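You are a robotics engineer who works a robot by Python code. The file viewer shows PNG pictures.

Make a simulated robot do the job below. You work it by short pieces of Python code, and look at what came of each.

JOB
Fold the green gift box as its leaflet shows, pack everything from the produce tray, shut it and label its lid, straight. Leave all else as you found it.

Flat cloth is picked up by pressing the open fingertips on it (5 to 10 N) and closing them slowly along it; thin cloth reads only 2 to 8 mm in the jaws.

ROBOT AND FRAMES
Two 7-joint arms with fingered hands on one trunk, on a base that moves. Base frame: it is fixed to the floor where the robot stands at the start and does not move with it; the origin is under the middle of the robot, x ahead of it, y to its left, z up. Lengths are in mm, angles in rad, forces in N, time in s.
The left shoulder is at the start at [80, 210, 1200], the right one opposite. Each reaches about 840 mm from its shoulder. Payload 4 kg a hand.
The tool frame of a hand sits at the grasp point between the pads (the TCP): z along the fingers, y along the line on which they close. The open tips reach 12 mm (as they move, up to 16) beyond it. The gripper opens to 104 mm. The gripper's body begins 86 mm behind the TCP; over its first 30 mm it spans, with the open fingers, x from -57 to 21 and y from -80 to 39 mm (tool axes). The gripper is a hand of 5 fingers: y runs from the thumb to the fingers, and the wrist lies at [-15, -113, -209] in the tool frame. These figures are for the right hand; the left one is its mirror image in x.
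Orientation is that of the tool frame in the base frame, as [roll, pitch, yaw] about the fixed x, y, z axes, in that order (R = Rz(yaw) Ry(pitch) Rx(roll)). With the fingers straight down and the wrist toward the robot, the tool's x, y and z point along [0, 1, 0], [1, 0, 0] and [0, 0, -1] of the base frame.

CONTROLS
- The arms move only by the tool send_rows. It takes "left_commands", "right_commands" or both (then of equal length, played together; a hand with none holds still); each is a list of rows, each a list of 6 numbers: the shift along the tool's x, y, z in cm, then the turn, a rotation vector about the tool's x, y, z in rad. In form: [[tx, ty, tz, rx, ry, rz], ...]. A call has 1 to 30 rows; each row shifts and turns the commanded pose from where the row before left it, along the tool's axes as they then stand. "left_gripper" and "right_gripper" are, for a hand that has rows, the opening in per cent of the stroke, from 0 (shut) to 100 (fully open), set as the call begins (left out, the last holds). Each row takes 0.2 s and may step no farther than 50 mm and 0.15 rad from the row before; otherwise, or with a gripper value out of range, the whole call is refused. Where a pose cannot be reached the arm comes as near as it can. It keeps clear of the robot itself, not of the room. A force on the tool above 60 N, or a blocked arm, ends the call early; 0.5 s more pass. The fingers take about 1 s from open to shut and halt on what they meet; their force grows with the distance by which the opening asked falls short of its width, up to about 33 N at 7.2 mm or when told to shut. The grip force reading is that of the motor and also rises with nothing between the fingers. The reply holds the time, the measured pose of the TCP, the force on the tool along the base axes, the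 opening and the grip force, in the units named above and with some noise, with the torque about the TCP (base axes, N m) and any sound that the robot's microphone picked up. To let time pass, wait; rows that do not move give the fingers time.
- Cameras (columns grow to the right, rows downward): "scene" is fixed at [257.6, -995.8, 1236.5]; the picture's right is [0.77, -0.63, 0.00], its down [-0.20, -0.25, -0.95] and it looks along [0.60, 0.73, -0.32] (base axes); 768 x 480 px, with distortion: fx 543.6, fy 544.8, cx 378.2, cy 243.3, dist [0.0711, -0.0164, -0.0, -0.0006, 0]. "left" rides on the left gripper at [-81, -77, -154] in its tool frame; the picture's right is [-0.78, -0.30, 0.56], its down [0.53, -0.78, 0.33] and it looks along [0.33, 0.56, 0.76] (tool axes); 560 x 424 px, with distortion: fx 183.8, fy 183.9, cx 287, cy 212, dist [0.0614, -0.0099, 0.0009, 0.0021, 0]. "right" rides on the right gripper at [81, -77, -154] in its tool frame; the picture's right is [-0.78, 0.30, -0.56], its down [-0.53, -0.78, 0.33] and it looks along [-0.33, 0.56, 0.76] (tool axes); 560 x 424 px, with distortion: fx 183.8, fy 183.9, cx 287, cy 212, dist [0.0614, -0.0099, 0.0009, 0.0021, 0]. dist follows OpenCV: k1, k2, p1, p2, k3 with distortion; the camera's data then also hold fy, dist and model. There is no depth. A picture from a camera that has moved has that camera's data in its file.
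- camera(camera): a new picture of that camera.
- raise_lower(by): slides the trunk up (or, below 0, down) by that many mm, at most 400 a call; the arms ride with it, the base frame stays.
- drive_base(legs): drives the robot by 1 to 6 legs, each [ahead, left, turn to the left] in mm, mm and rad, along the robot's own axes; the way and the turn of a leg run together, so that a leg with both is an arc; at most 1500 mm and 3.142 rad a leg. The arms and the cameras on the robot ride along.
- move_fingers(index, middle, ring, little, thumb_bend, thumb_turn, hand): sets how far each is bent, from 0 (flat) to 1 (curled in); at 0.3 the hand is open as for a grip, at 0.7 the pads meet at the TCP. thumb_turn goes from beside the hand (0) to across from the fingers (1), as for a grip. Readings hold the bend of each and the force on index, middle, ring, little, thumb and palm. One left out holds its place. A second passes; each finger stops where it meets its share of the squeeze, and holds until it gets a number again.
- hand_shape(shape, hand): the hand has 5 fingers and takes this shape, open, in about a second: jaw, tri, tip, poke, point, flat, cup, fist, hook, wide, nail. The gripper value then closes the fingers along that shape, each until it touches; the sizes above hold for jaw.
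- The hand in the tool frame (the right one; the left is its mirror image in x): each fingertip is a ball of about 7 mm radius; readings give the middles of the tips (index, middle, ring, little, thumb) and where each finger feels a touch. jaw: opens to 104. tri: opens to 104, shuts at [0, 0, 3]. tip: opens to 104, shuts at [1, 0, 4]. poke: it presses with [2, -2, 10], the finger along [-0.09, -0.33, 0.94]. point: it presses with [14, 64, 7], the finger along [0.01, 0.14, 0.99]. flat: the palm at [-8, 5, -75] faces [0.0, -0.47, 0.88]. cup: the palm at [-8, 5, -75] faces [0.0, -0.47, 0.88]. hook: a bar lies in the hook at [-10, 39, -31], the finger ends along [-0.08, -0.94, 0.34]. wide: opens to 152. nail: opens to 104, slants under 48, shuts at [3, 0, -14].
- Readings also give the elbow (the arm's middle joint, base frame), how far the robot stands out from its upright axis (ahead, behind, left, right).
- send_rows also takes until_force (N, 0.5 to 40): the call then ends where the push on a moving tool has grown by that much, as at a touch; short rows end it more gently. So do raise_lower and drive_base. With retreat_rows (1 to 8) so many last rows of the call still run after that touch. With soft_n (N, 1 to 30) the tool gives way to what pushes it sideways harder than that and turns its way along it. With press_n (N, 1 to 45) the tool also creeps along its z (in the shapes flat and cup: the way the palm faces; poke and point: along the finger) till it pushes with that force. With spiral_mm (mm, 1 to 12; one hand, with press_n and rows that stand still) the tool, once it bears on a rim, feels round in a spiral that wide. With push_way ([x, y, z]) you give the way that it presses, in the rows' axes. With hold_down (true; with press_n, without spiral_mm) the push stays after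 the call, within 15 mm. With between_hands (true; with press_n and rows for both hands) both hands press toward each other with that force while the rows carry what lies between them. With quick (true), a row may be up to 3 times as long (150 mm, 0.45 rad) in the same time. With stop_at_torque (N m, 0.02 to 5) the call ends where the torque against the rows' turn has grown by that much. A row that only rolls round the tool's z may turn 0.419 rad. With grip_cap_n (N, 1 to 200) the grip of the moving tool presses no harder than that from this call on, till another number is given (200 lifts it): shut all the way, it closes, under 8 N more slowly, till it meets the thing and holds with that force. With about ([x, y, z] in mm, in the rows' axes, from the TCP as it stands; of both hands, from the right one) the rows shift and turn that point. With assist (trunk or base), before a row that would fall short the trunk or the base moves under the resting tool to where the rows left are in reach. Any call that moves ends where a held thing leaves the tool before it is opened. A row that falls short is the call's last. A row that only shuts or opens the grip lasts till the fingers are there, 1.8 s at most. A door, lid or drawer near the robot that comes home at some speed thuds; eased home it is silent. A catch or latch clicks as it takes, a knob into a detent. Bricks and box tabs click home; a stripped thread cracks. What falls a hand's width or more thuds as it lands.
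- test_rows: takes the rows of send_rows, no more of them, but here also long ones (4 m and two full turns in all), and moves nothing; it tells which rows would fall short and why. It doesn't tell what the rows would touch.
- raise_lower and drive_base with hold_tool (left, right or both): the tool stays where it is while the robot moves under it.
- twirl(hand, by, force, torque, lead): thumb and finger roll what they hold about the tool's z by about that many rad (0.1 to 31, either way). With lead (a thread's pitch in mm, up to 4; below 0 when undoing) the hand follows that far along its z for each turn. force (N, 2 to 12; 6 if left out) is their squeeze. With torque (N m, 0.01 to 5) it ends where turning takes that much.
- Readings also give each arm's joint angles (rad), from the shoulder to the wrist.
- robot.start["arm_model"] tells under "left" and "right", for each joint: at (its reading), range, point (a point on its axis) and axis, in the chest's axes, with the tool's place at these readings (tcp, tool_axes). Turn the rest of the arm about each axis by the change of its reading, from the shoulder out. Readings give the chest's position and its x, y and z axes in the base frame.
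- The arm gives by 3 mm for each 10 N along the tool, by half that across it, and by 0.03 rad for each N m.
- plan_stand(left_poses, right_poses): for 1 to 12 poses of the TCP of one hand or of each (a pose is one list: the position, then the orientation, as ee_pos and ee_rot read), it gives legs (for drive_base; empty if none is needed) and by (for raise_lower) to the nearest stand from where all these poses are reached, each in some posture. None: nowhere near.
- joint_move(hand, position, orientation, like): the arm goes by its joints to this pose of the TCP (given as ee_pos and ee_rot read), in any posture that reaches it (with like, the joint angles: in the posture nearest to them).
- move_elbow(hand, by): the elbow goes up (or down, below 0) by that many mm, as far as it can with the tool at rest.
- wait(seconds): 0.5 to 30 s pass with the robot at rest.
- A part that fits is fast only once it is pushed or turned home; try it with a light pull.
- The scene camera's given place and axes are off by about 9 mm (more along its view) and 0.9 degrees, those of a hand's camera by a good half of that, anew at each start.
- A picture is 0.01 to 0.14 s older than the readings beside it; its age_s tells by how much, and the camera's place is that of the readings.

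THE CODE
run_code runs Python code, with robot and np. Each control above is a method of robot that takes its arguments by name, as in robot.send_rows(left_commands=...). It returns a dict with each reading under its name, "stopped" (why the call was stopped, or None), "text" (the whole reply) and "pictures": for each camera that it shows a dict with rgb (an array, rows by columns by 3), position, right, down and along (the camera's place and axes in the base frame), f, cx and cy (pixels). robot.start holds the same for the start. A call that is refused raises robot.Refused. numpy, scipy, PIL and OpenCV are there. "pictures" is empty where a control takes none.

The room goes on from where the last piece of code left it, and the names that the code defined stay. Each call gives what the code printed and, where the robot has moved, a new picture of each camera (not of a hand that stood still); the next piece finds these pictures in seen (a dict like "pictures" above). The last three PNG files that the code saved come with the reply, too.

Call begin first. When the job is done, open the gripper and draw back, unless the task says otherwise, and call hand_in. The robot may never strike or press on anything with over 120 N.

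Request:
begin()

```text
The code runs in /workdir/runs/start0.
time: 0.0
left_ee_pos: [457.5, 128.7, 993.7]
left_ee_rot: [-3.141, -0.001, 1.57]
left_wrist_force: [-0.7, 0.4, -0.4]
left_ft_torque: [0.01, 0.02, -0.02]
left_gripper_width: 103.7
left_gripper_force: 0.1
left_shape: jaw
left_bend: [0.3, 0.3, 0.3, 0.3, 0.3, 0.97]
left_finger forces: [0.0, 0.1, 0.0, 0.0, 0.1, 0.1]
left_fingertips: [[-5.6, 57.5, 2.5], [11.4, 58.9, 4.5], [28.2, 59.2, 0.1], [42.7, 56.9, -19.0], [0.0, -58.9, 1.5]]
left_joint angles: [-0.133, 0.546, -0.136, 2.082, -0.101, -1.995, 0.199]
left_elbow: [217.6, 195.9, 932.3]
right_ee_pos: [487.9, -230.4, 1033.6]
right_ee_rot: [-3.141, -0.002, 1.571]
right_wrist_force: [-0.3, -0.1, -0.4]
right_ft_torque: [-0.01, -0.02, 0.02]
right_gripper_width: 103.4
right_gripper_force: 0.1
right_shape: jaw
right_bend: [0.3, 0.3, 0.3, 0.3, 0.3, 0.97]
right_finger forces: [0.0, 0.1, 0.0, 0.0, 0.1, 0.0]
right_fingertips: [[5.9, 58.3, 3.0], [-10.8, 59.3, 4.6], [-27.8, 59.2, 0.4], [-42.7, 57.4, -19.1], [-0.5, -59.0, 2.2]]
right_joint angles: [0.504, 0.796, -0.459, 1.976, 0.396, -2.0, 0.239]
right_elbow: [254.2, -319.1, 977.0]
trunk travel left (down, up): [-575.0, 265.0]
robot x, y, heading: [-4.1, -0.8, 0.002]
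stands out: [564.0, 270.0, 282.0, 378.0]
chest position: [3.2, -0.7, 1199.5]
chest axes: [[1.0, 0.0, -0.0025], [0.0, 1.0, 0.0005], [0.0025, -0.0005, 1.0]]
at 0 s; pictures: scene, right, left
```

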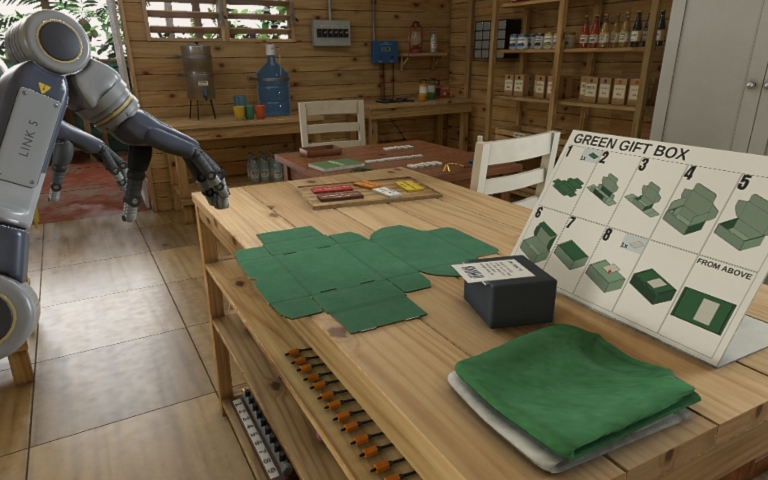

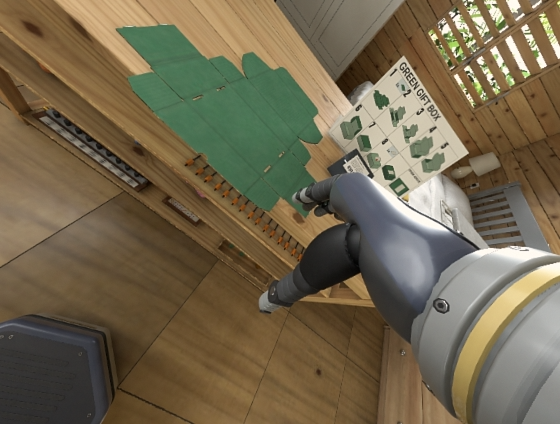

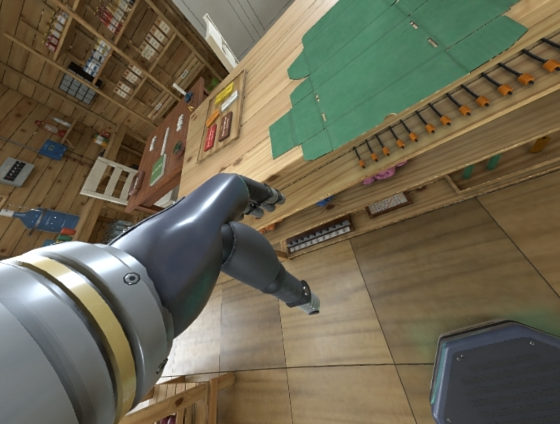

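```python
import cv2, numpy as np, time
from PIL import Image
S=robot.start
print(S.keys())
for k,v in S['pictures'].items():
    print(k,{a:(b if a!='rgb' else b.shape) for a,b in v.items()})
print(S['arm_model'])
def crop(img,box,s,name):
    x0,y0,x1,y1=box
    c=img[y0:y1,x0:x1]
    c=cv2.resize(c,None,fx=s,fy=s,interpolation=cv2.INTER_CUBIC)
    Image.fromarray(c).save(name)
sc=S['pictures']['scene']['rgb']
crop(sc,(500,120,768,380),4,'a.png')
crop(sc,(220,160,570,350),4,'b.png')
```

```text
dict_keys(['stopped', 'text', 'time', 'left_ee_pos', 'left_ee_rot', 'left_wrist_force', 'left_ft_torque', 'left_gripper_width', 'left_gripper_force', 'left_shape', 'left_bend', 'left_finger forces', 'left_fingertips', 'left_joint angles', 'left_elbow', 'right_ee_pos', 'right_ee_rot', 'right_wrist_force', 'right_ft_torque', 'right_gripper_width', 'right_gripper_force', 'right_shape', 'right_bend', 'right_finger forces', 'right_fingertips', 'right_joint angles', 'right_elbow', 'trunk travel left (down, up)', 'robot x, y, heading', 'stands out', 'chest position', 'chest axes', 'pictures', 'arm_model'])
scene {'position': array([ 257.6, -995.8, 1236.5]), 'right': array([ 0.773 , -0.6344,  0.    ]), 'down': array([-0.2014, -0.2455, -0.9482]), 'along': array([ 0.6016,  0.733 , -0.3175]), 'f': 543.6, 'cx': 378.2, 'cy': 243.3, 'fy': 544.8, 'dist': array([ 0.0711, -0.0164, -0.    , -0.0006,  0.    ]), 'model': 'radial', 'age_s': 0.03, 'rgb': (480, 768, 3)}
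right {'position': array([ 410.4, -149.5, 1187.3]), 'right': array([ 0.2972, -0.7773,  0.5545]), 'down': array([-0.7773, -0.5342, -0.3322]), 'along': array([ 0.5545, -0.3323, -0.763 ]), 'f': 183.8, 'cx': 287.0, 'cy': 212.0, 'fy': 183.9, 'dist': array([ 0.0614, -0.0099,  0.0009,  0.0021,  0.    ]), 'model': 'radial', 'age_s': 0.045, 'rgb': (424, 560, 3)}
left {'position': array([ 380.2,   48.2, 1147. ]), 'right': array([-0.2971, -0.776 , -0.5564]), 'down': array([-0.7768,  0.5353, -0.3319]), 'along': array([ 0.5553,  0.3336, -0.7618]), 'f': 183.8, 'cx': 287.0, 'cy': 212.0, 'fy': 183.9, 'dist': array([ 0.0614, -0.0099,  0.0009,  0.0021,  0.    ]), 'model': 'radial', 'age_s': 0.046, 'rgb': (424, 560, 3)}
{'left': {'at': [-0.1323, 0.54629, -0.13526, 2.08218, -0.10088, -1.99526, 0.19932], 'range': [[-1.8675, 1.8675], [-1.15192, 2.16421], [-2.56563, 2.56563], [0.03491, 2.56563], [-2.86234, 2.86234], [-2.00713, 2.00713], [-3.00197, 3.00197]], 'point': [[76.9, 210.6, 70.2], [77.0, 210.5, 0.2], [123.6, 204.3, -76.6], [215.8, 194.8, -266.1], [243.1, 181.1, -172.9], [337.4, 144.4, 4.2], [379.7, 144.3, -51.5]], 'axis': [[-0.0025, 0.0005, 1.0], [-0.1319, -0.9913, 0.0001], [-0.5171, 0.0689, 0.8532], [-0.2447, -0.967, -0.0702], [-0.4622, 0.18, -0.8683], [-0.1577, -0.9803, -0.1193], [-0.6049, 0.0004, 0.7963]], 'slides': [False, False, False, False, False, False, False], 'tcp': [451.7, 129.3, -204.5], 'tool_axes': [[0.0, 1.0, -0.0005], [1.0, 0.0, 0.0039], [0.0039, -0.0005, -1.0]]}, 'right': {'at': [0.50405, 0.79674, -0.45885, 1.97589, 0.39584, -1.99945, 0.23859], 'range': [[-1.8675, 1.8675], [-1.15192, 2.16421], [-2.56563, 2.56563], [0.03491, 2.56563], [-2.86234, 2.86234], [-2.00713, 2.00713], [-3.00197, 3.00197]], 'point': [[76.9, -209.4, 70.4], [77.0, -209.5, 0.4], [133.6, -240.6, -62.4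], [250.2, -314.9, -221.7], [276.0, -288.6, -130.8], [368.3, -244.8, 45.8], [410.6, -244.8, -10.0]], 'axis': [[0.0025, -0.0005, -1.0], [-0.483, -0.8756, -0.0008], [0.6278, -0.3457, -0.6974], [-0.1627, -0.9345, 0.3167], [0.4521, 0.2147, 0.8657], [0.1881, -0.9717, 0.1428], [0.605, 0.0001, -0.7962]], 'slides': [False, False, False, False, False, False, False], 'tcp': [482.6, -229.7, -163.0], 'tool_axes': [[0.0, 1.0, 0.0002], [1.0, 0.0, 0.004], [0.004, 0.0002, -1.0]]}}
at 0 s; pictures: a.png, b.png
```

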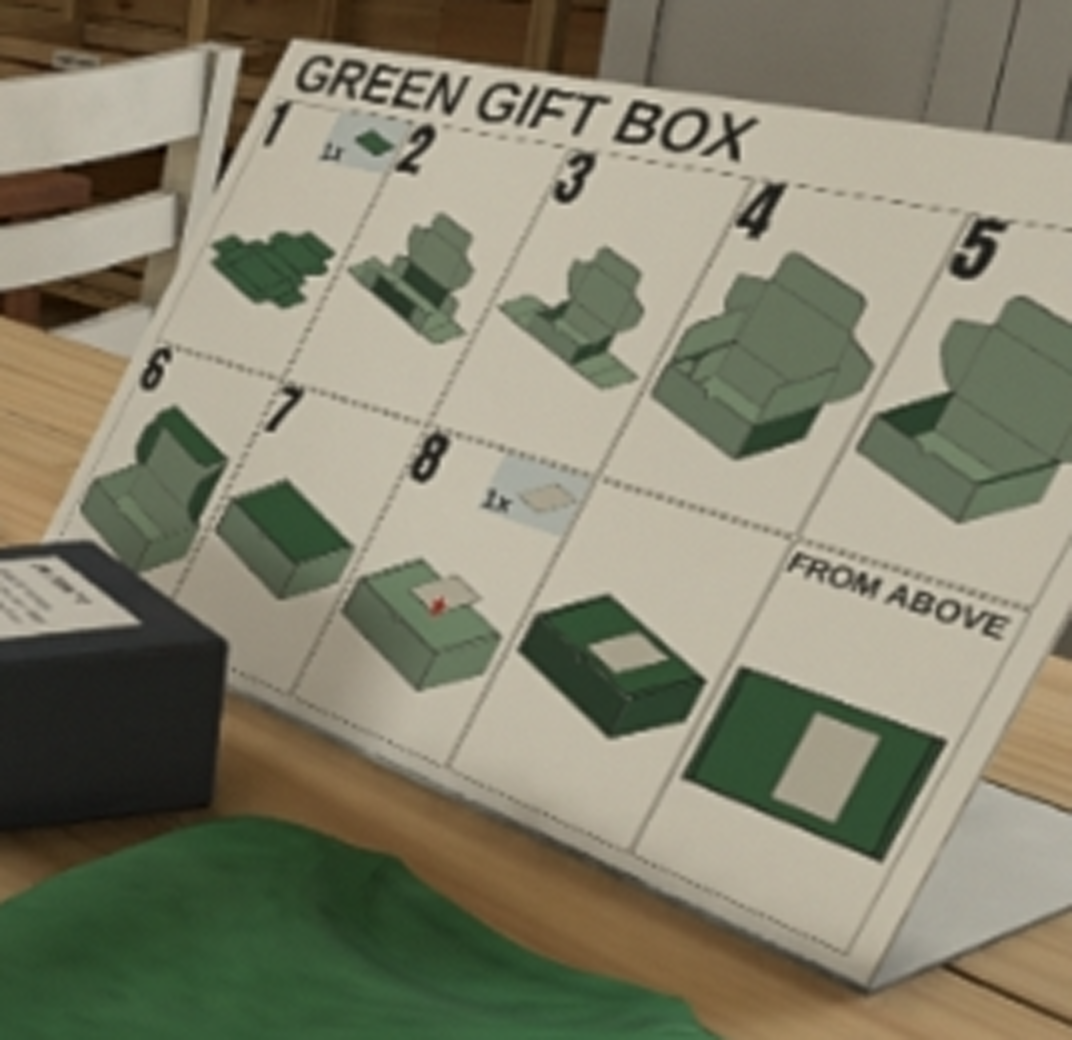

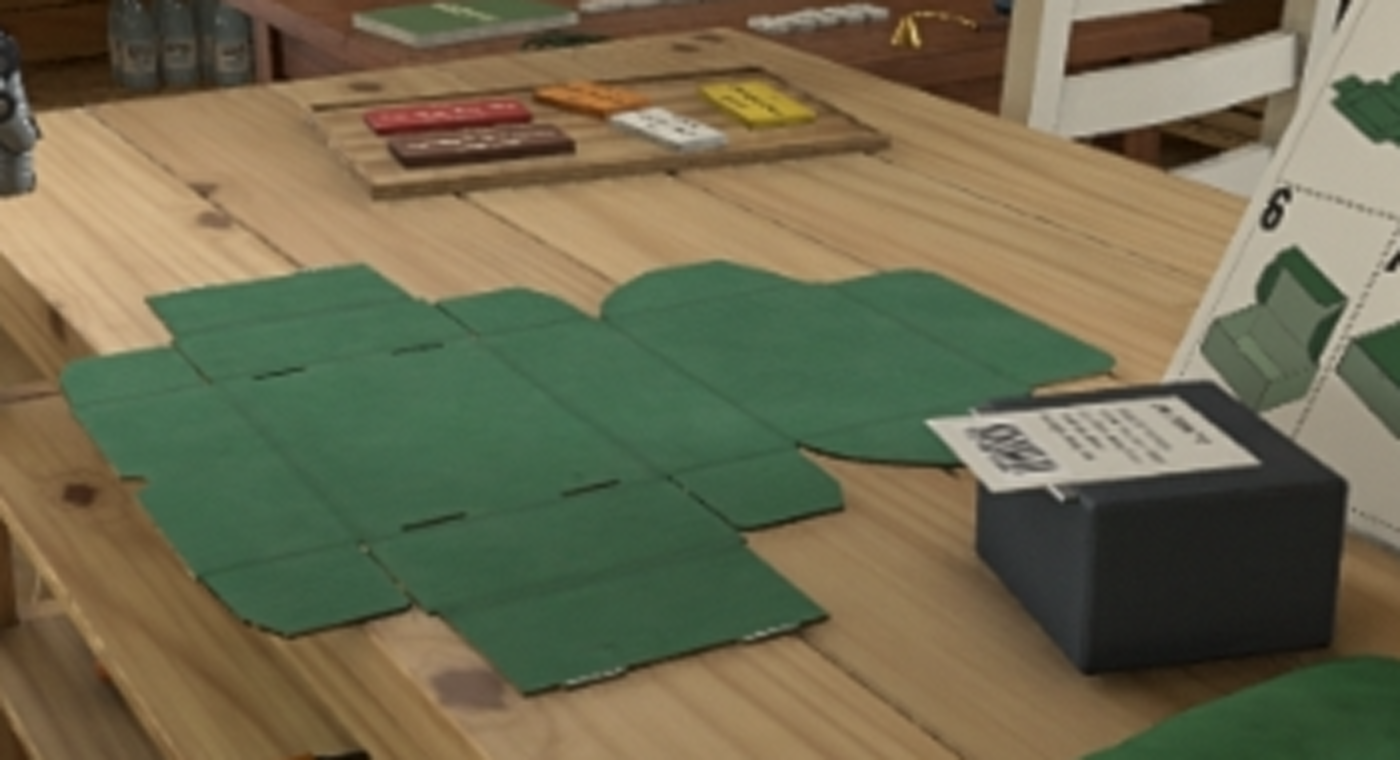

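```python
lib = r'''
import cv2, numpy as np, time
from PIL import Image
from scipy.spatial.transform import Rotation as Rot
np.set_printoptions(precision=2,suppress=True,linewidth=160)
def Kof(c): return np.array([[c['f'],0,c['cx']],[0,c.get('fy',c['f']),c['cy']],[0,0,1.]])
def Rc(c):
    M=np.array([c['right'],c['down'],c['along']],float)
    u,s,vt=np.linalg.svd(M); return u@vt
def proj(c,P):
    P=np.atleast_2d(np.array(P,float))
    X=(P-c['position'])@Rc(c).T
    x=X[:,0]/X[:,2];y=X[:,1]/X[:,2]
    k1,k2,p1,p2,k3=c['dist'];r2=x*x+y*y
    bad=(X[:,2]<=1)|(r2>6.0)
    d=1+k1*r2+k2*r2*r2+k3*r2**3
    xd=x*d+2*p1*x*y+p2*(r2+2*x*x); yd=y*d+p1*(r2+2*y*y)+2*p2*x*y
    K=Kof(c)
    o=np.stack([K[0,0]*xd+K[0,2],K[1,1]*yd+K[1,2]],1)
    o[bad]=-1e4
    return o
def ray(c,uv):
    uv=np.array(uv,float).reshape(-1,1,2)
    n=cv2.undistortPointsIter(uv,Kof(c),np.array(c['dist'],float),None,None,(cv2.TERM_CRITERIA_COUNT|cv2.TERM_CRITERIA_EPS,100,1e-9)).reshape(-1,2)
    d=np.c_[n,np.ones(len(n))]@Rc(c)
    return d/np.linalg.norm(d,axis=1)[:,None]
def onz(c,uv,z):
    d=ray(c,uv); t=(z-c['position'][2])/d[:,2]
    return c['position']+d*t[:,None]
def onplane(c,uv,p0,n):
    d=ray(c,uv); n=np.array(n,float); t=((np.array(p0)-c['position'])@n)/(d@n)
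    return c['position']+d*t[:,None]
def tri(obs):
    A=np.zeros((3,3));b=np.zeros(3);L=[]
    for c,uv in obs:
        d=ray(c,uv)[0];M=np.eye(3)-np.outer(d,d);A+=M;b+=M@c['position'];L.append((M,c['position']))
    p=np.linalg.solve(A,b)
    return p,[round(float(np.linalg.norm(M@(p-o))),1) for M,o in L]
def crop(img,box,s,name,grid=0):
    if isinstance(img,dict): img=img['rgb']
    x0,y0,x1,y1=box
    c=cv2.resize(np.ascontiguousarray(img[y0:y1,x0:x1]),None,fx=s,fy=s,interpolation=cv2.INTER_CUBIC)
    if grid:
        for x in range((x0//grid+1)*grid,x1,grid):
            X=int((x-x0+.5)*s);cv2.line(c,(X,0),(X,8),(255,255,0),1);cv2.putText(c,str(x),(X-10,20),0,0.4,(255,255,0),1)
        for y in range((y0//grid+1)*grid,y1,grid):
            Y=int((y-y0+.5)*s);cv2.line(c,(0,Y),(8,Y),(255,255,0),1);cv2.putText(c,str(y),(10,Y+4),0,0.4,(255,255,0),1)
    if name: Image.fromarray(c).save(name)
    return c
def ortho(c,xr,yr,z,s,name=None,grid=50):
    # top view: image up = +x, image left = +y
    xs=np.arange(xr[1],xr[0],-1/s);ys=np.arange(yr[1],yr[0],-1/s)
    X,Y=np.meshgrid(xs,ys,indexing='ij')
    uv=proj(c,np.c_[X.ravel(),Y.ravel(),np.full(X.size,z)]).astype(np.float32)
    o=cv2.remap(c['rgb'],uv[:,0].reshape(X.shape),uv[:,1].reshape(X.shape),cv2.INTER_CUBIC)
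    if grid:
        for x in range(int(np.ceil(xr[0]/grid))*grid,int(xr[1]),grid):
            r=int(round((xr[1]-x)*s));cv2.putText(o,str(x),(2,r-2),0,0.4,(255,255,0),1)
            for y in range(int(np.ceil(yr[0]/grid))*grid,int(yr[1]),grid):
                q=int(round((yr[1]-y)*s));cv2.drawMarker(o,(q,r),(255,255,0),cv2.MARKER_CROSS,7,1)
        for y in range(int(np.ceil(yr[0]/grid))*grid,int(yr[1]),grid):
            q=int(round((yr[1]-y)*s));cv2.putText(o,str(y),(q+2,12),0,0.4,(255,255,0),1)
    if name: Image.fromarray(o).save(name)
    return o
def save(img,name): Image.fromarray(img).save(name)
'''
open('lib.py','w').write(lib); exec(lib)
P0=S['pictures']
crop(P0['right'],(100,10,400,240),4,'a.png',20)
crop(P0['left'],(180,0,560,200),3.5,'b.png',20)
```

```text
at 0 s; pictures: a.png, b.png
```

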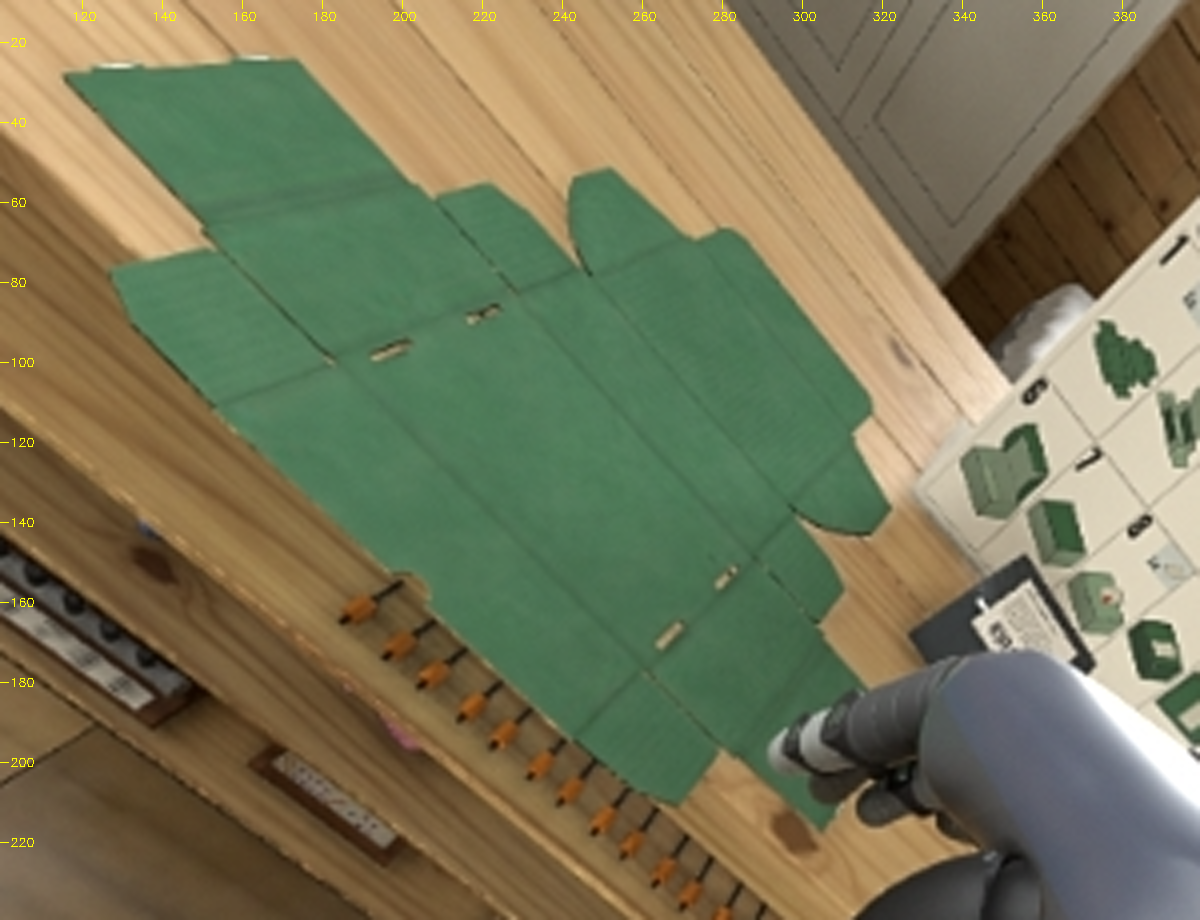

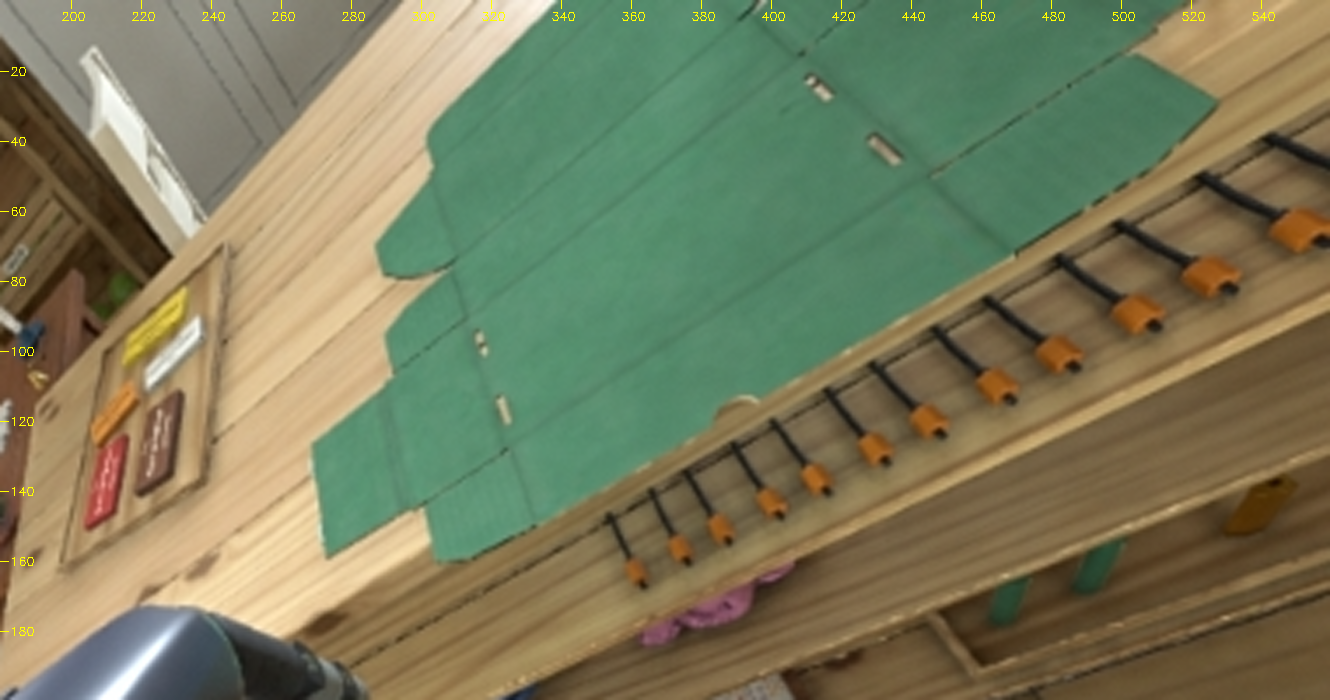

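```python
pts={'A':[(116,28.3),(272.9,158.9),(256,234)],'B':[(173.8,24.5),(268.6,126.1),(310.3,225.5)],
'FL':[(183.3,100),(324.6,128),(272.8,255.3)],'FR':[(261.5,178),(445.2,50),(310.8,295.8)],
'BR':[(288.3,149.5),(408.9,14.6),(386.5,278.5)],'BL':[(228.8,82.8),(312.6,90.6),(338,243.8)]}
for k,v in pts.items():
    print(k,tri([(P0['right'],v[0]),(P0['left'],v[1]),(P0['scene'],v[2])]),tri([(P0['right'],v[0]),(P0['left'],v[1])]))
```

```text
A (array([819.94, 179.62, 821.  ]), [8.6, 13.1, 19.4]) (array([798.72, 173.23, 826.26]), [4.1, 4.1])
B (array([960.55, 151.59, 821.54]), [8.9, 13.4, 18.9]) (array([930.6 , 144.13, 829.33]), [4.5, 4.5])
FL (array([778.52,  20.67, 820.51]), [8.1, 11.3, 18.2]) (array([762.69,  20.14, 822.92]), [2.8, 2.8])
FR (array([ 728.76, -212.29,  820.12]), [7.1, 9.3, 16.0]) (array([ 718.49, -209.27,  819.5 ]), [1.7, 1.7])
BR (array([ 883.75, -244.18,  821.94]), [8.1, 10.3, 16.7]) (array([ 862.78, -237.1 ,  826.97]), [2.4, 2.4])
BL (array([933.3 , -11.54, 821.66]), [7.0, 12.1, 17.1]) (array([912.87, -11.79, 824.98]), [4.0, 4.0])
at 0 s; pictures: none, as the robot has not moved
```

```python
ortho(P0['scene'],(500,1500),(-900,800),822,0.8,'a.png',100)
ortho(P0['right'],(500,1500),(-900,800),822,0.8,'b.png',100)
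ortho(P0['left'],(500,1500),(-900,800),822,0.8,'c.png',100)
```

```text
at 0 s; pictures: a.png, b.png, c.png
```

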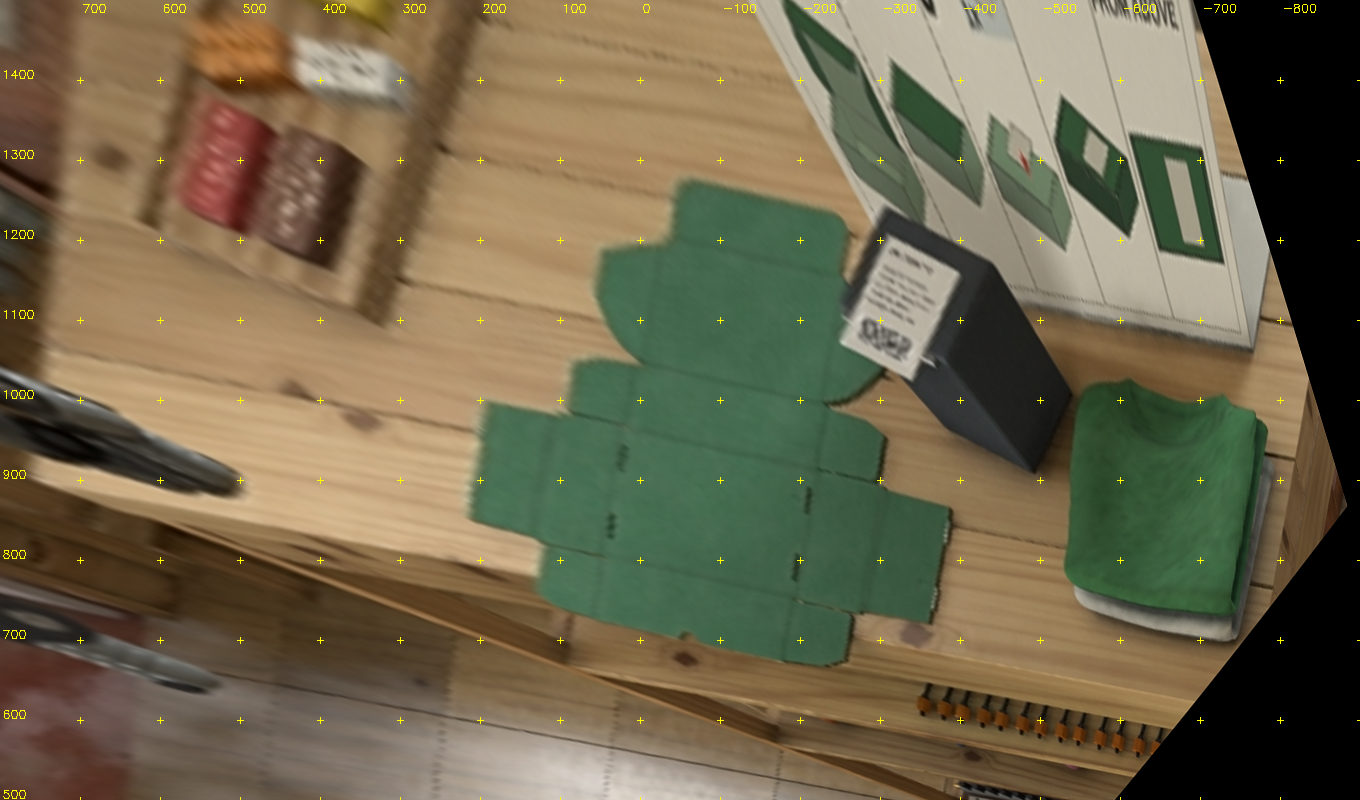

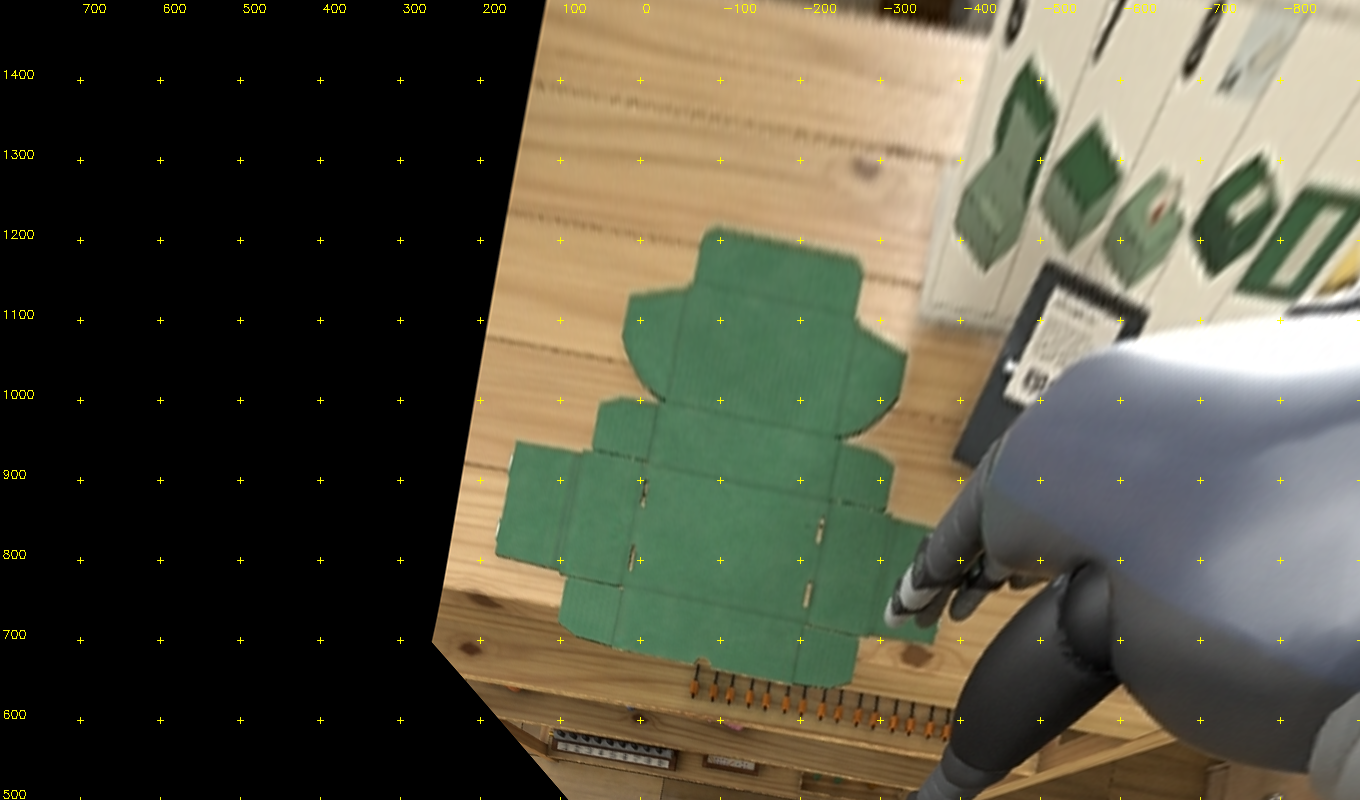

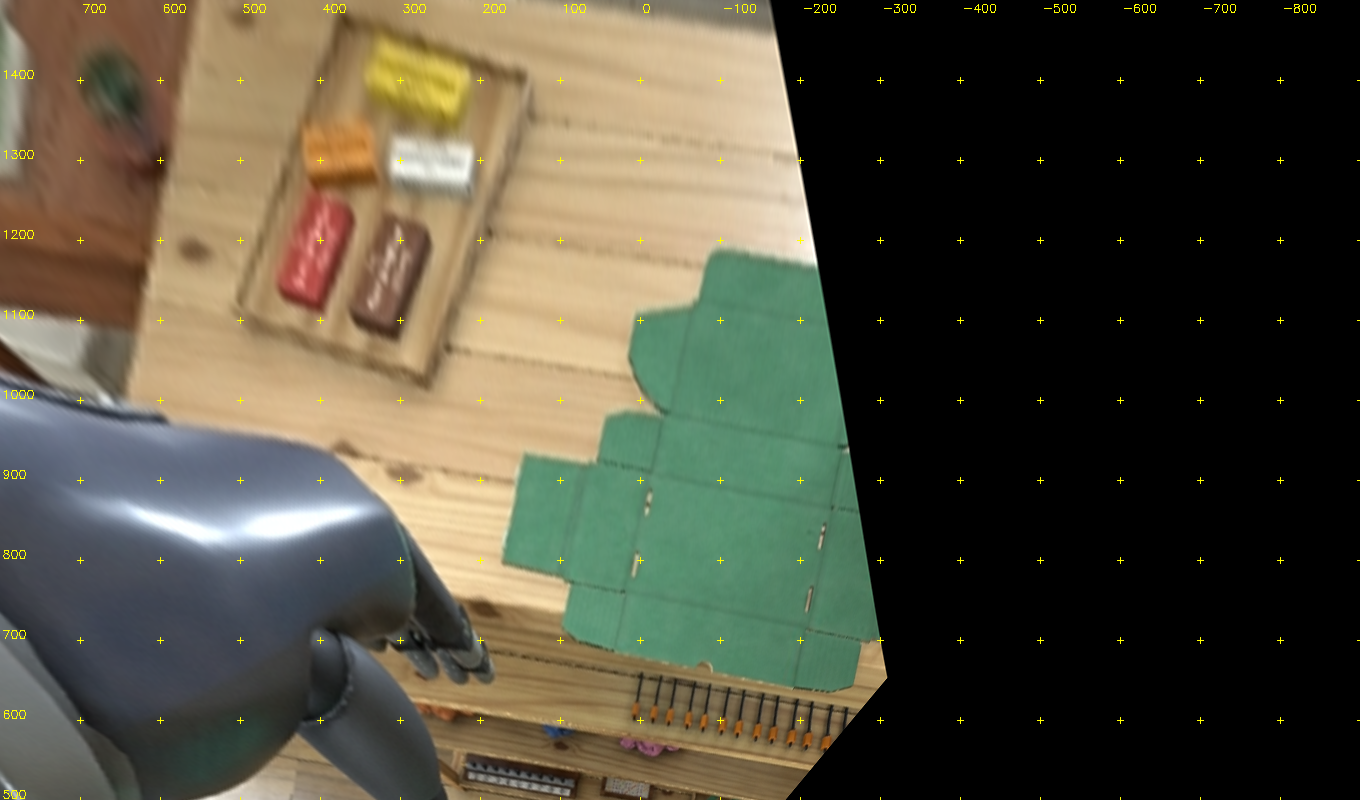

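```python
lib2 = r'''
ST={'r':robot.start}
CMD={}
def upd(r):
    ST['r']=r; return r
def meas(h,r=None):
    r=r or ST['r']
    return np.array(r[h+'_ee_pos'],float),Rot.from_euler('xyz',r[h+'_ee_rot']).as_matrix()
def sync(h=None):
    for k in ([h] if h else ['left','right']): CMD[k]=meas(k)
def tips(h,r=None):
    r=r or ST['r'];p,R=meas(h,r); return p+np.array(r[h+'_fingertips'])@R.T
def rpy(R): return Rot.from_matrix(R).as_euler('xyz')
def Rz(a): return Rot.from_euler('z',a,degrees=True).as_matrix()
def Ry(a): return Rot.from_euler('y',a,degrees=True).as_matrix()
def Rx(a): return Rot.from_euler('x',a,degrees=True).as_matrix()
RD=np.array([[0,1,0],[1,0,0],[0,0,-1.]])
def nseg(a,b,step,rstep):
    return max(1,int(np.ceil(np.linalg.norm(b[0]-a[0])/step-1e-9)),int(np.ceil(np.linalg.norm(Rot.from_matrix(a[1].T@b[1]).as_rotvec())/rstep-1e-9)))
def interp(a,b,n):
    rv=Rot.from_matrix(a[1].T@b[1]).as_rotvec()
    return [(a[0]+(b[0]-a[0])*i/n,a[1]@Rot.from_rotvec(rv*i/n).as_matrix()) for i in range(1,n+1)]
def torows(a,path):
    rows=[]
    for b in path:
        rows.append([float(x) for x in np.r_[a[1].T@(b[0]-a[0])/10,Rot.from_matrix(a[1].T@b[1]).as_rotvec()]]);a=b
    return rows
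def brief(r=None,hs=('left','right')):
    r=r or ST['r']
    for h in hs:
        p,R=meas(h,r)
        e=''
        if h in CMD: e=' err %s %.3f'%(np.round(p-CMD[h][0],1),np.linalg.norm(Rot.from_matrix(R.T@CMD[h][1]).as_rotvec()))
        print(' ',h,p,np.round(r[h+'_ee_rot'],3).tolist(),'F',r[h+'_wrist_force'],'w',r[h+'_gripper_width'],'ff',r[h+'_finger forces'],e)
def extra(r):
    out=[]
    if r.get('stopped'): out.append('STOP:'+str(r['stopped']))
    for l in r['text'].split('\n'):
        k=l.split(':')[0]
        if k in KNOWN or k.startswith('at '): continue
        if l.strip(): out.append(l)
    if out: print('   >>',' | '.join(out))
KNOWN=set(robot.start.keys())
def go(left=None,right=None,step=30,rstep=0.1,hold=0,quiet=False,**kw):
    """left/right: pose or list of poses (p,R) in base frame; lists of equal length"""
    W={}
    for h,w in (('left',left),('right',right)):
        if w is None: continue
        if isinstance(w,tuple): w=[w]
        W[h]=[(np.array(p,float),np.array(R,float)) for p,R in w]
    n=max(len(w) for w in W.values())
    for h in W: W[h]=W[h]+[W[h][-1]]*(n-len(W[h]))
    cur={h:CMD[h] for h in W};path={h:[] for h in W}
    for i in range(n):
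        m=max(nseg(cur[h],W[h][i],step,rstep) for h in W)
        for h in W: path[h]+=interp(cur[h],W[h][i],m);cur[h]=W[h][i]
    for h in W: path[h]+=[path[h][-1]]*hold
    N=len(next(iter(path.values())));r=None
    for s in range(0,N,30):
        a=dict(kw)
        for h in W: a[h+'_commands']=torows(CMD[h],path[h][s:s+30])
        r=upd(robot.send_rows(**a));extra(r)
        if r.get('stopped'):
            for h in W: sync(h)
            break
        for h in W: CMD[h]=path[h][s:s+30][-1]
        if 'press_n' in kw or 'soft_n' in kw:
            for h in W: sync(h)
    if not quiet: brief(r,tuple(W))
    return r
def call(name,**kw):
    r=upd(getattr(robot,name)(**kw));extra(r)
    if name in('drive_base','raise_lower','joint_move'): sync(kw.get('hand') if name=='joint_move' else None)
    return r
def cam(n):
    r=robot.camera(camera=n); return r['pictures'][n]
'''
open('lib2.py','w').write(lib2); exec(lib2); sync()
r=call('drive_base',legs=[[270,-5,0],[0,0,-0.19]])
print(r['text'])
```

```text
time: 3.1
left_ee_pos: [741.8, 35.5, 992.7]
left_ee_rot: [-3.14, -0.002, 1.382]
left_wrist_force: [0.0, 0.4, -0.4]
left_ft_torque: [0.01, 0.0, 0.0]
left_gripper_width: 103.7
left_gripper_force: 0.1
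left_shape: jaw
left_bend: [0.3, 0.3, 0.3, 0.3, 0.3, 0.97]
left_finger forces: [0.0, 0.0, 0.0, 0.0, 0.0, 0.1]
left_fingertips: [[-5.6, 57.5, 2.5], [11.4, 58.9, 4.5], [28.2, 59.2, 0.1], [42.7, 56.9, -19.0], [0.0, -58.9, 1.5]]
left_joint angles: [-0.133, 0.548, -0.136, 2.08, -0.101, -1.997, 0.199]
left_elbow: [520.7, 143.0, 934.9]
right_ee_pos: [707.2, -322.3, 1032.7]
right_ee_rot: [-3.14, -0.002, 1.381]
right_wrist_force: [0.6, -0.3, 0.9]
right_ft_torque: [0.02, -0.01, -0.02]
right_gripper_width: 103.4
right_gripper_force: 0.2
right_shape: jaw
right_bend: [0.3, 0.3, 0.3, 0.3, 0.3, 0.97]
right_finger forces: [0.1, 0.0, 0.1, 0.0, 0.0, 0.0]
right_fingertips: [[5.9, 58.3, 3.0], [-10.8, 59.3, 4.6], [-27.8, 59.2, 0.4], [-42.7, 57.4, -19.1], [-0.5, -59.0, 2.2]]
right_joint angles: [0.503, 0.796, -0.459, 1.976, 0.396, -1.998, 0.239]
right_elbow: [459.9, -361.8, 975.3]
trunk travel left (down, up): [-575.0, 265.0]
robot x, y, heading: [267.0, -8.9, -0.191]
stands out: [564.0, 270.0, 282.0, 378.0]
chest position: [273.6, -5.1, 1199.8]
chest axes: [[0.9823, -0.1875, -0.0026], [0.1875, 0.9823, 0.0001], [0.0026, -0.0006, 1.0]]
at 3 s; pictures: scene, right, left
```

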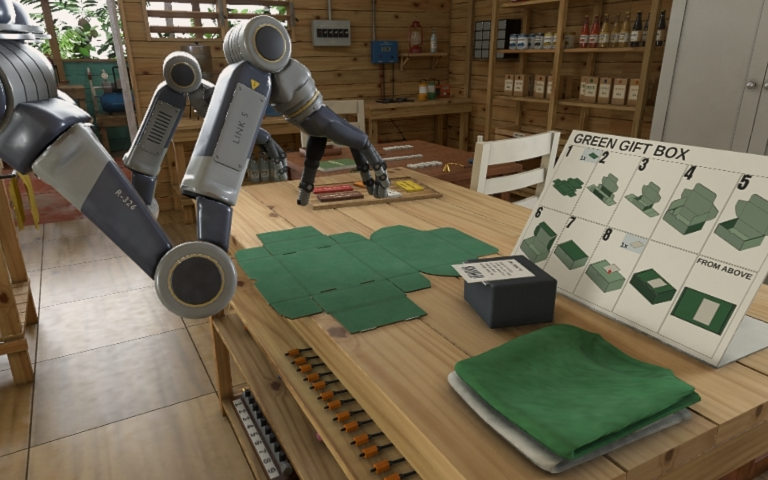

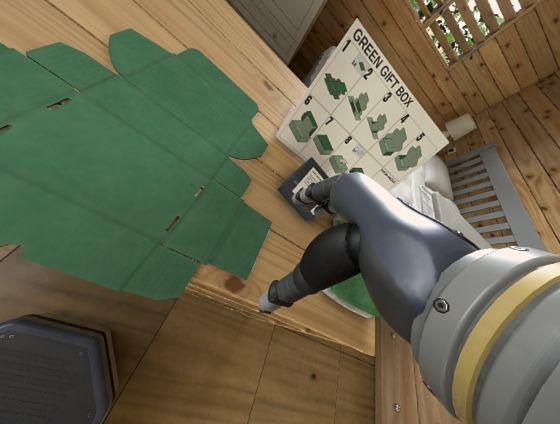

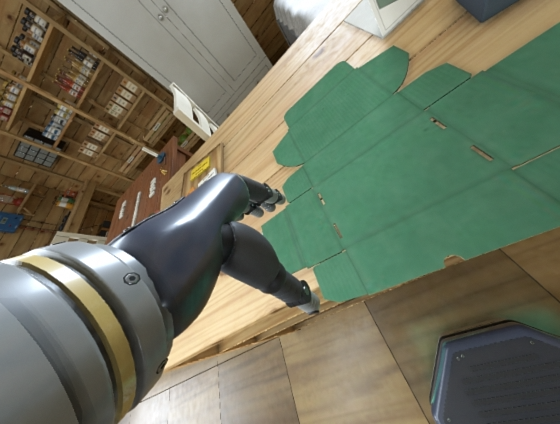

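```python
lib3 = r'''
from scipy.optimize import least_squares
AM=robot.start['arm_model']
def chest(r=None):
    r=r or ST['r']; return np.array(r['chest position'],float),np.array(r['chest axes'],float).T
def fk(h,q,ch=None):
    m=AM[h];R=np.eye(3);t=np.zeros(3);pts=[]
    for i in range(7):
        a=np.array(m['axis'][i]);a=a/np.linalg.norm(a);p=np.array(m['point'][i]);pts.append(R@p+t)
        Ri=Rot.from_rotvec(a*(q[i]-m['at'][i])).as_matrix()
        t=R@(p-Ri@p)+t;R=R@Ri
    P=R@np.array(m['tcp'])+t;RR=R@np.array(m['tool_axes']).T
    cp,cR=ch or chest()
    return cR@P+cp,cR@RR,np.array(pts)@cR.T+cp
def ik(h,p,R,q0=None,ch=None,w=0.02):
    q0=np.array(q0 if q0 is not None else ST['r'][h+'_joint angles'],float)
    lo,hi=np.array(AM[h]['range']).T
    def f(q):
        P,RR,_=fk(h,q,ch)
        return np.r_[(P-p),200*Rot.from_matrix(R.T@RR).as_rotvec(),w*50*(q-q0)]
    s=least_squares(f,np.clip(q0,lo+.011,hi-.011),bounds=(lo+.01,hi-.01),max_nfev=60)
    return s.x,np.linalg.norm(s.fun[:3]),np.linalg.norm(s.fun[3:6])/200
def test(left=None,right=None):
    a={}
    W={h:([w] if isinstance(w,tuple) else w) for h,w in (('left',left),('right',right)) if w is not None}
    n=max(len(w) for w in W.values())
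    for h,w in W.items():
        w=w+[w[-1]]*(n-len(w))
        a[h+'_commands']=torows(CMD[h],[(np.array(p,float),R) for p,R in w])
    r=robot.test_rows(**a); print('TEST',r['text']); return r
'''
open('lib3.py','w').write(lib3); exec(lib3)
for h in('left','right'):
    P,R,pts=fk(h,ST['r'][h+'_joint angles']);print(P,meas(h)[0],rpy(R));print(pts)
VIEWS=[('right',P0['right']),('left',P0['left']),('right',seen['right']),('left',seen['left'])]
RW=Rz(-10.9)
R0=RW@RD
test(right=(np.array([830,-330,1000.]),Rz(15)@R0),left=(np.array([850,100,1000.]),Rz(-15)@R0))
```

```text
[740.99  36.99 994.05] [741.8  35.5 992.7] [-3.14 -0.    1.38]
[[ 388.81  187.31 1269.82]
 [ 388.71  187.24 1199.82]
 [ 433.23  172.38 1122.98]
 [ 521.82  145.73  933.4 ]
 [ 546.31  127.   1026.51]
 [ 632.5    72.92 1203.3 ]
 [ 673.78   64.97 1147.4 ]]
[ 704.47 -320.52 1035.42] [ 707.2 -322.3 1032.7] [ 3.14 -0.    1.38]
[[ 310.06 -225.25 1269.98]
 [ 309.96 -225.33 1199.98]
 [ 359.57 -266.37 1136.98]
 [ 459.77 -360.95  977.27]
 [ 490.3  -340.   1068.1 ]
 [ 589.7  -314.33 1244.42]
 [ 631.17 -322.14 1188.54]]
TEST every row is in reach
left fingertips at the last pose, as now bent (base frame): [[899.0, 69.0, 998.0], [908.0, 84.0, 997.0], [916.0, 99.0, 1001.0], [920.0, 114.0, 1020.0], [797.0, 126.0, 999.0]]
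right fingertips at the last pose, as now bent (base frame): [[885.0, -320.0, 999.0], [887.0, -337.0, 998.0], [888.0, -354.0, 1002.0], [888.0, -369.0, 1021.0], [769.0, -334.0, 1000.0]]
at 3 s; pictures: scene
```

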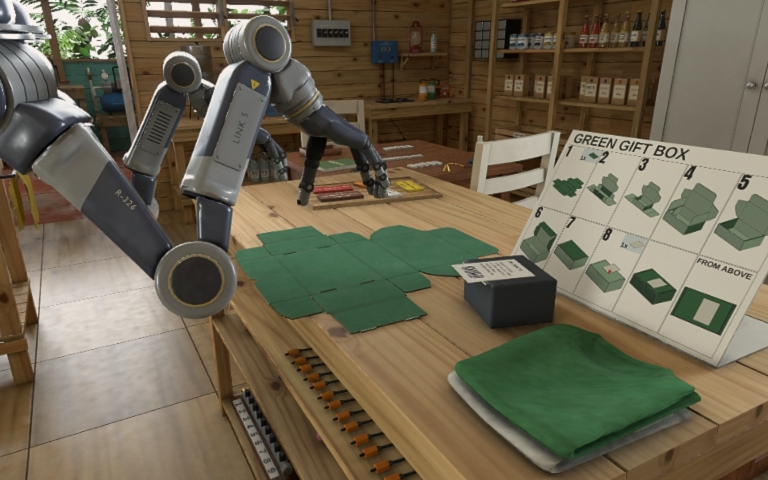

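```python
go(right=(np.array([830,-330,1000.]),Rz(15)@R0),left=(np.array([850,100,1000.]),Rz(-15)@R0))
VIEWS+=[(h,cam(h)) for h in('left','right')]
Rr=RW@Ry(-10)@RD; Rl=RW@Rz(0)@Ry(-10)@RD
t=test(right=(np.array([940,-520,1000.]),Rr),left=(np.array([1010,330,1000.]),Rz(25)@Rl))
if 'every row' in t['text']:
    go(right=(np.array([940,-520,1000.]),Rr),left=(np.array([1010,330,1000.]),Rz(25)@Rl))
    VIEWS+=[(h,cam(h)) for h in('left','right')]
```

```text
>> left joints allow a turn about the tool's z of: [2.269, -2.967] | right joints allow a turn about the tool's z of: [2.269, -1.745]
  left [ 850.6   99.8 1000.5] [-3.14, -0.002, 1.122] F [0.2, 0.3, 0.5] w 103.7 ff [0.1, 0.0, 0.1, 0.0, 0.1, 0.1]  err [ 0.6 -0.2  0.5] 0.004
  right [ 828.7 -328.2 1000.4] [3.138, 0.0, 1.644] F [0.2, -0.2, 0.0] w 103.7 ff [0.1, 0.1, 0.0, 0.0, 0.0, 0.1]  err [-1.3  1.8  0.4] 0.004
TEST every row is in reach
left fingertips at the last pose, as now bent (base frame): [[1067.0, 338.0, 1008.0], [1064.0, 355.0, 1007.0], [1060.0, 372.0, 1011.0], [1050.0, 385.0, 1029.0], [954.0, 316.0, 988.0]]
right fingertips at the last pose, as now bent (base frame): [[995.0, -525.0, 1009.0], [993.0, -542.0, 1009.0], [989.0, -558.0, 1012.0], [981.0, -572.0, 1031.0], [881.0, -509.0, 990.0]]
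   >> left joints allow a turn about the tool's z of: [1.222, -1.571] | right joints allow a turn about the tool's z of: [1.222, -0.524]
  left [1010.4  329.9  998.7] [2.966, 0.002, 1.819] F [0.1, 0.3, -0.3] w 103.7 ff [0.0, 0.1, 0.1, 0.0, 0.1, 0.0]  err [ 0.4 -0.1 -1.3] 0.003
  right [ 937.9 -518.6 1002.3] [2.966, 0.004, 1.384] F [-0.1, 0.8, 0.1] w 103.7 ff [0.0, 0.0, 0.0, 0.0, 0.0, 0.0]  err [-2.1  1.4  2.3] 0.005
at 8 s; pictures: scene, right, left
```

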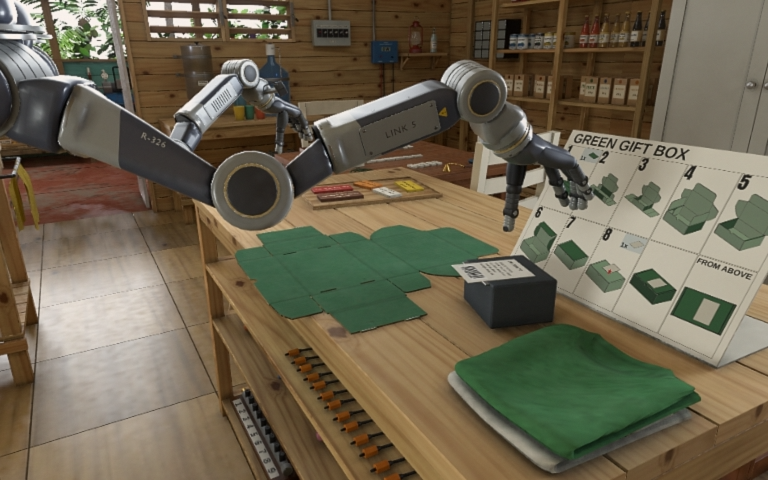

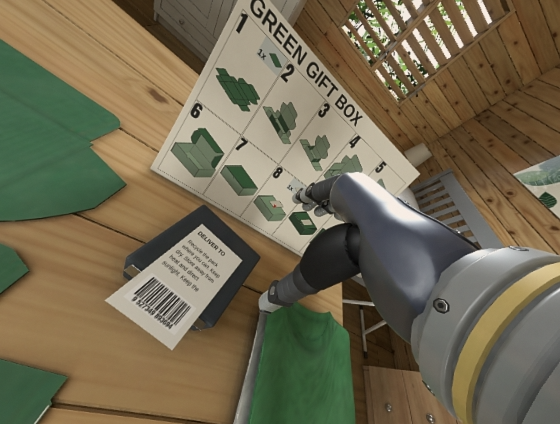

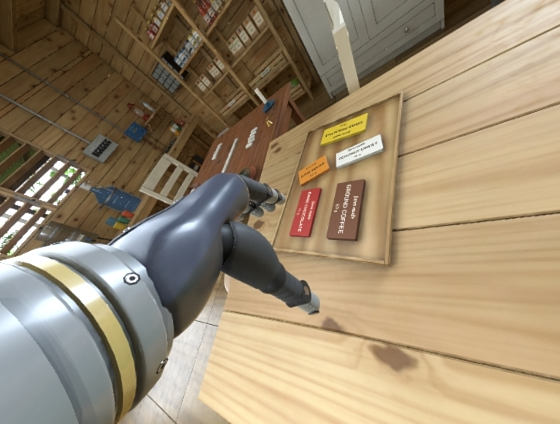

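```python
crop(seen['right'],(140,0,430,260),4,'a.png',20)
crop(seen['left'],(260,80,420,280),5,'b.png',20)
crop(seen['right'],(90,190,280,360),5,'c.png',20)
```

```text
at 8 s; pictures: a.png, b.png, c.png
```

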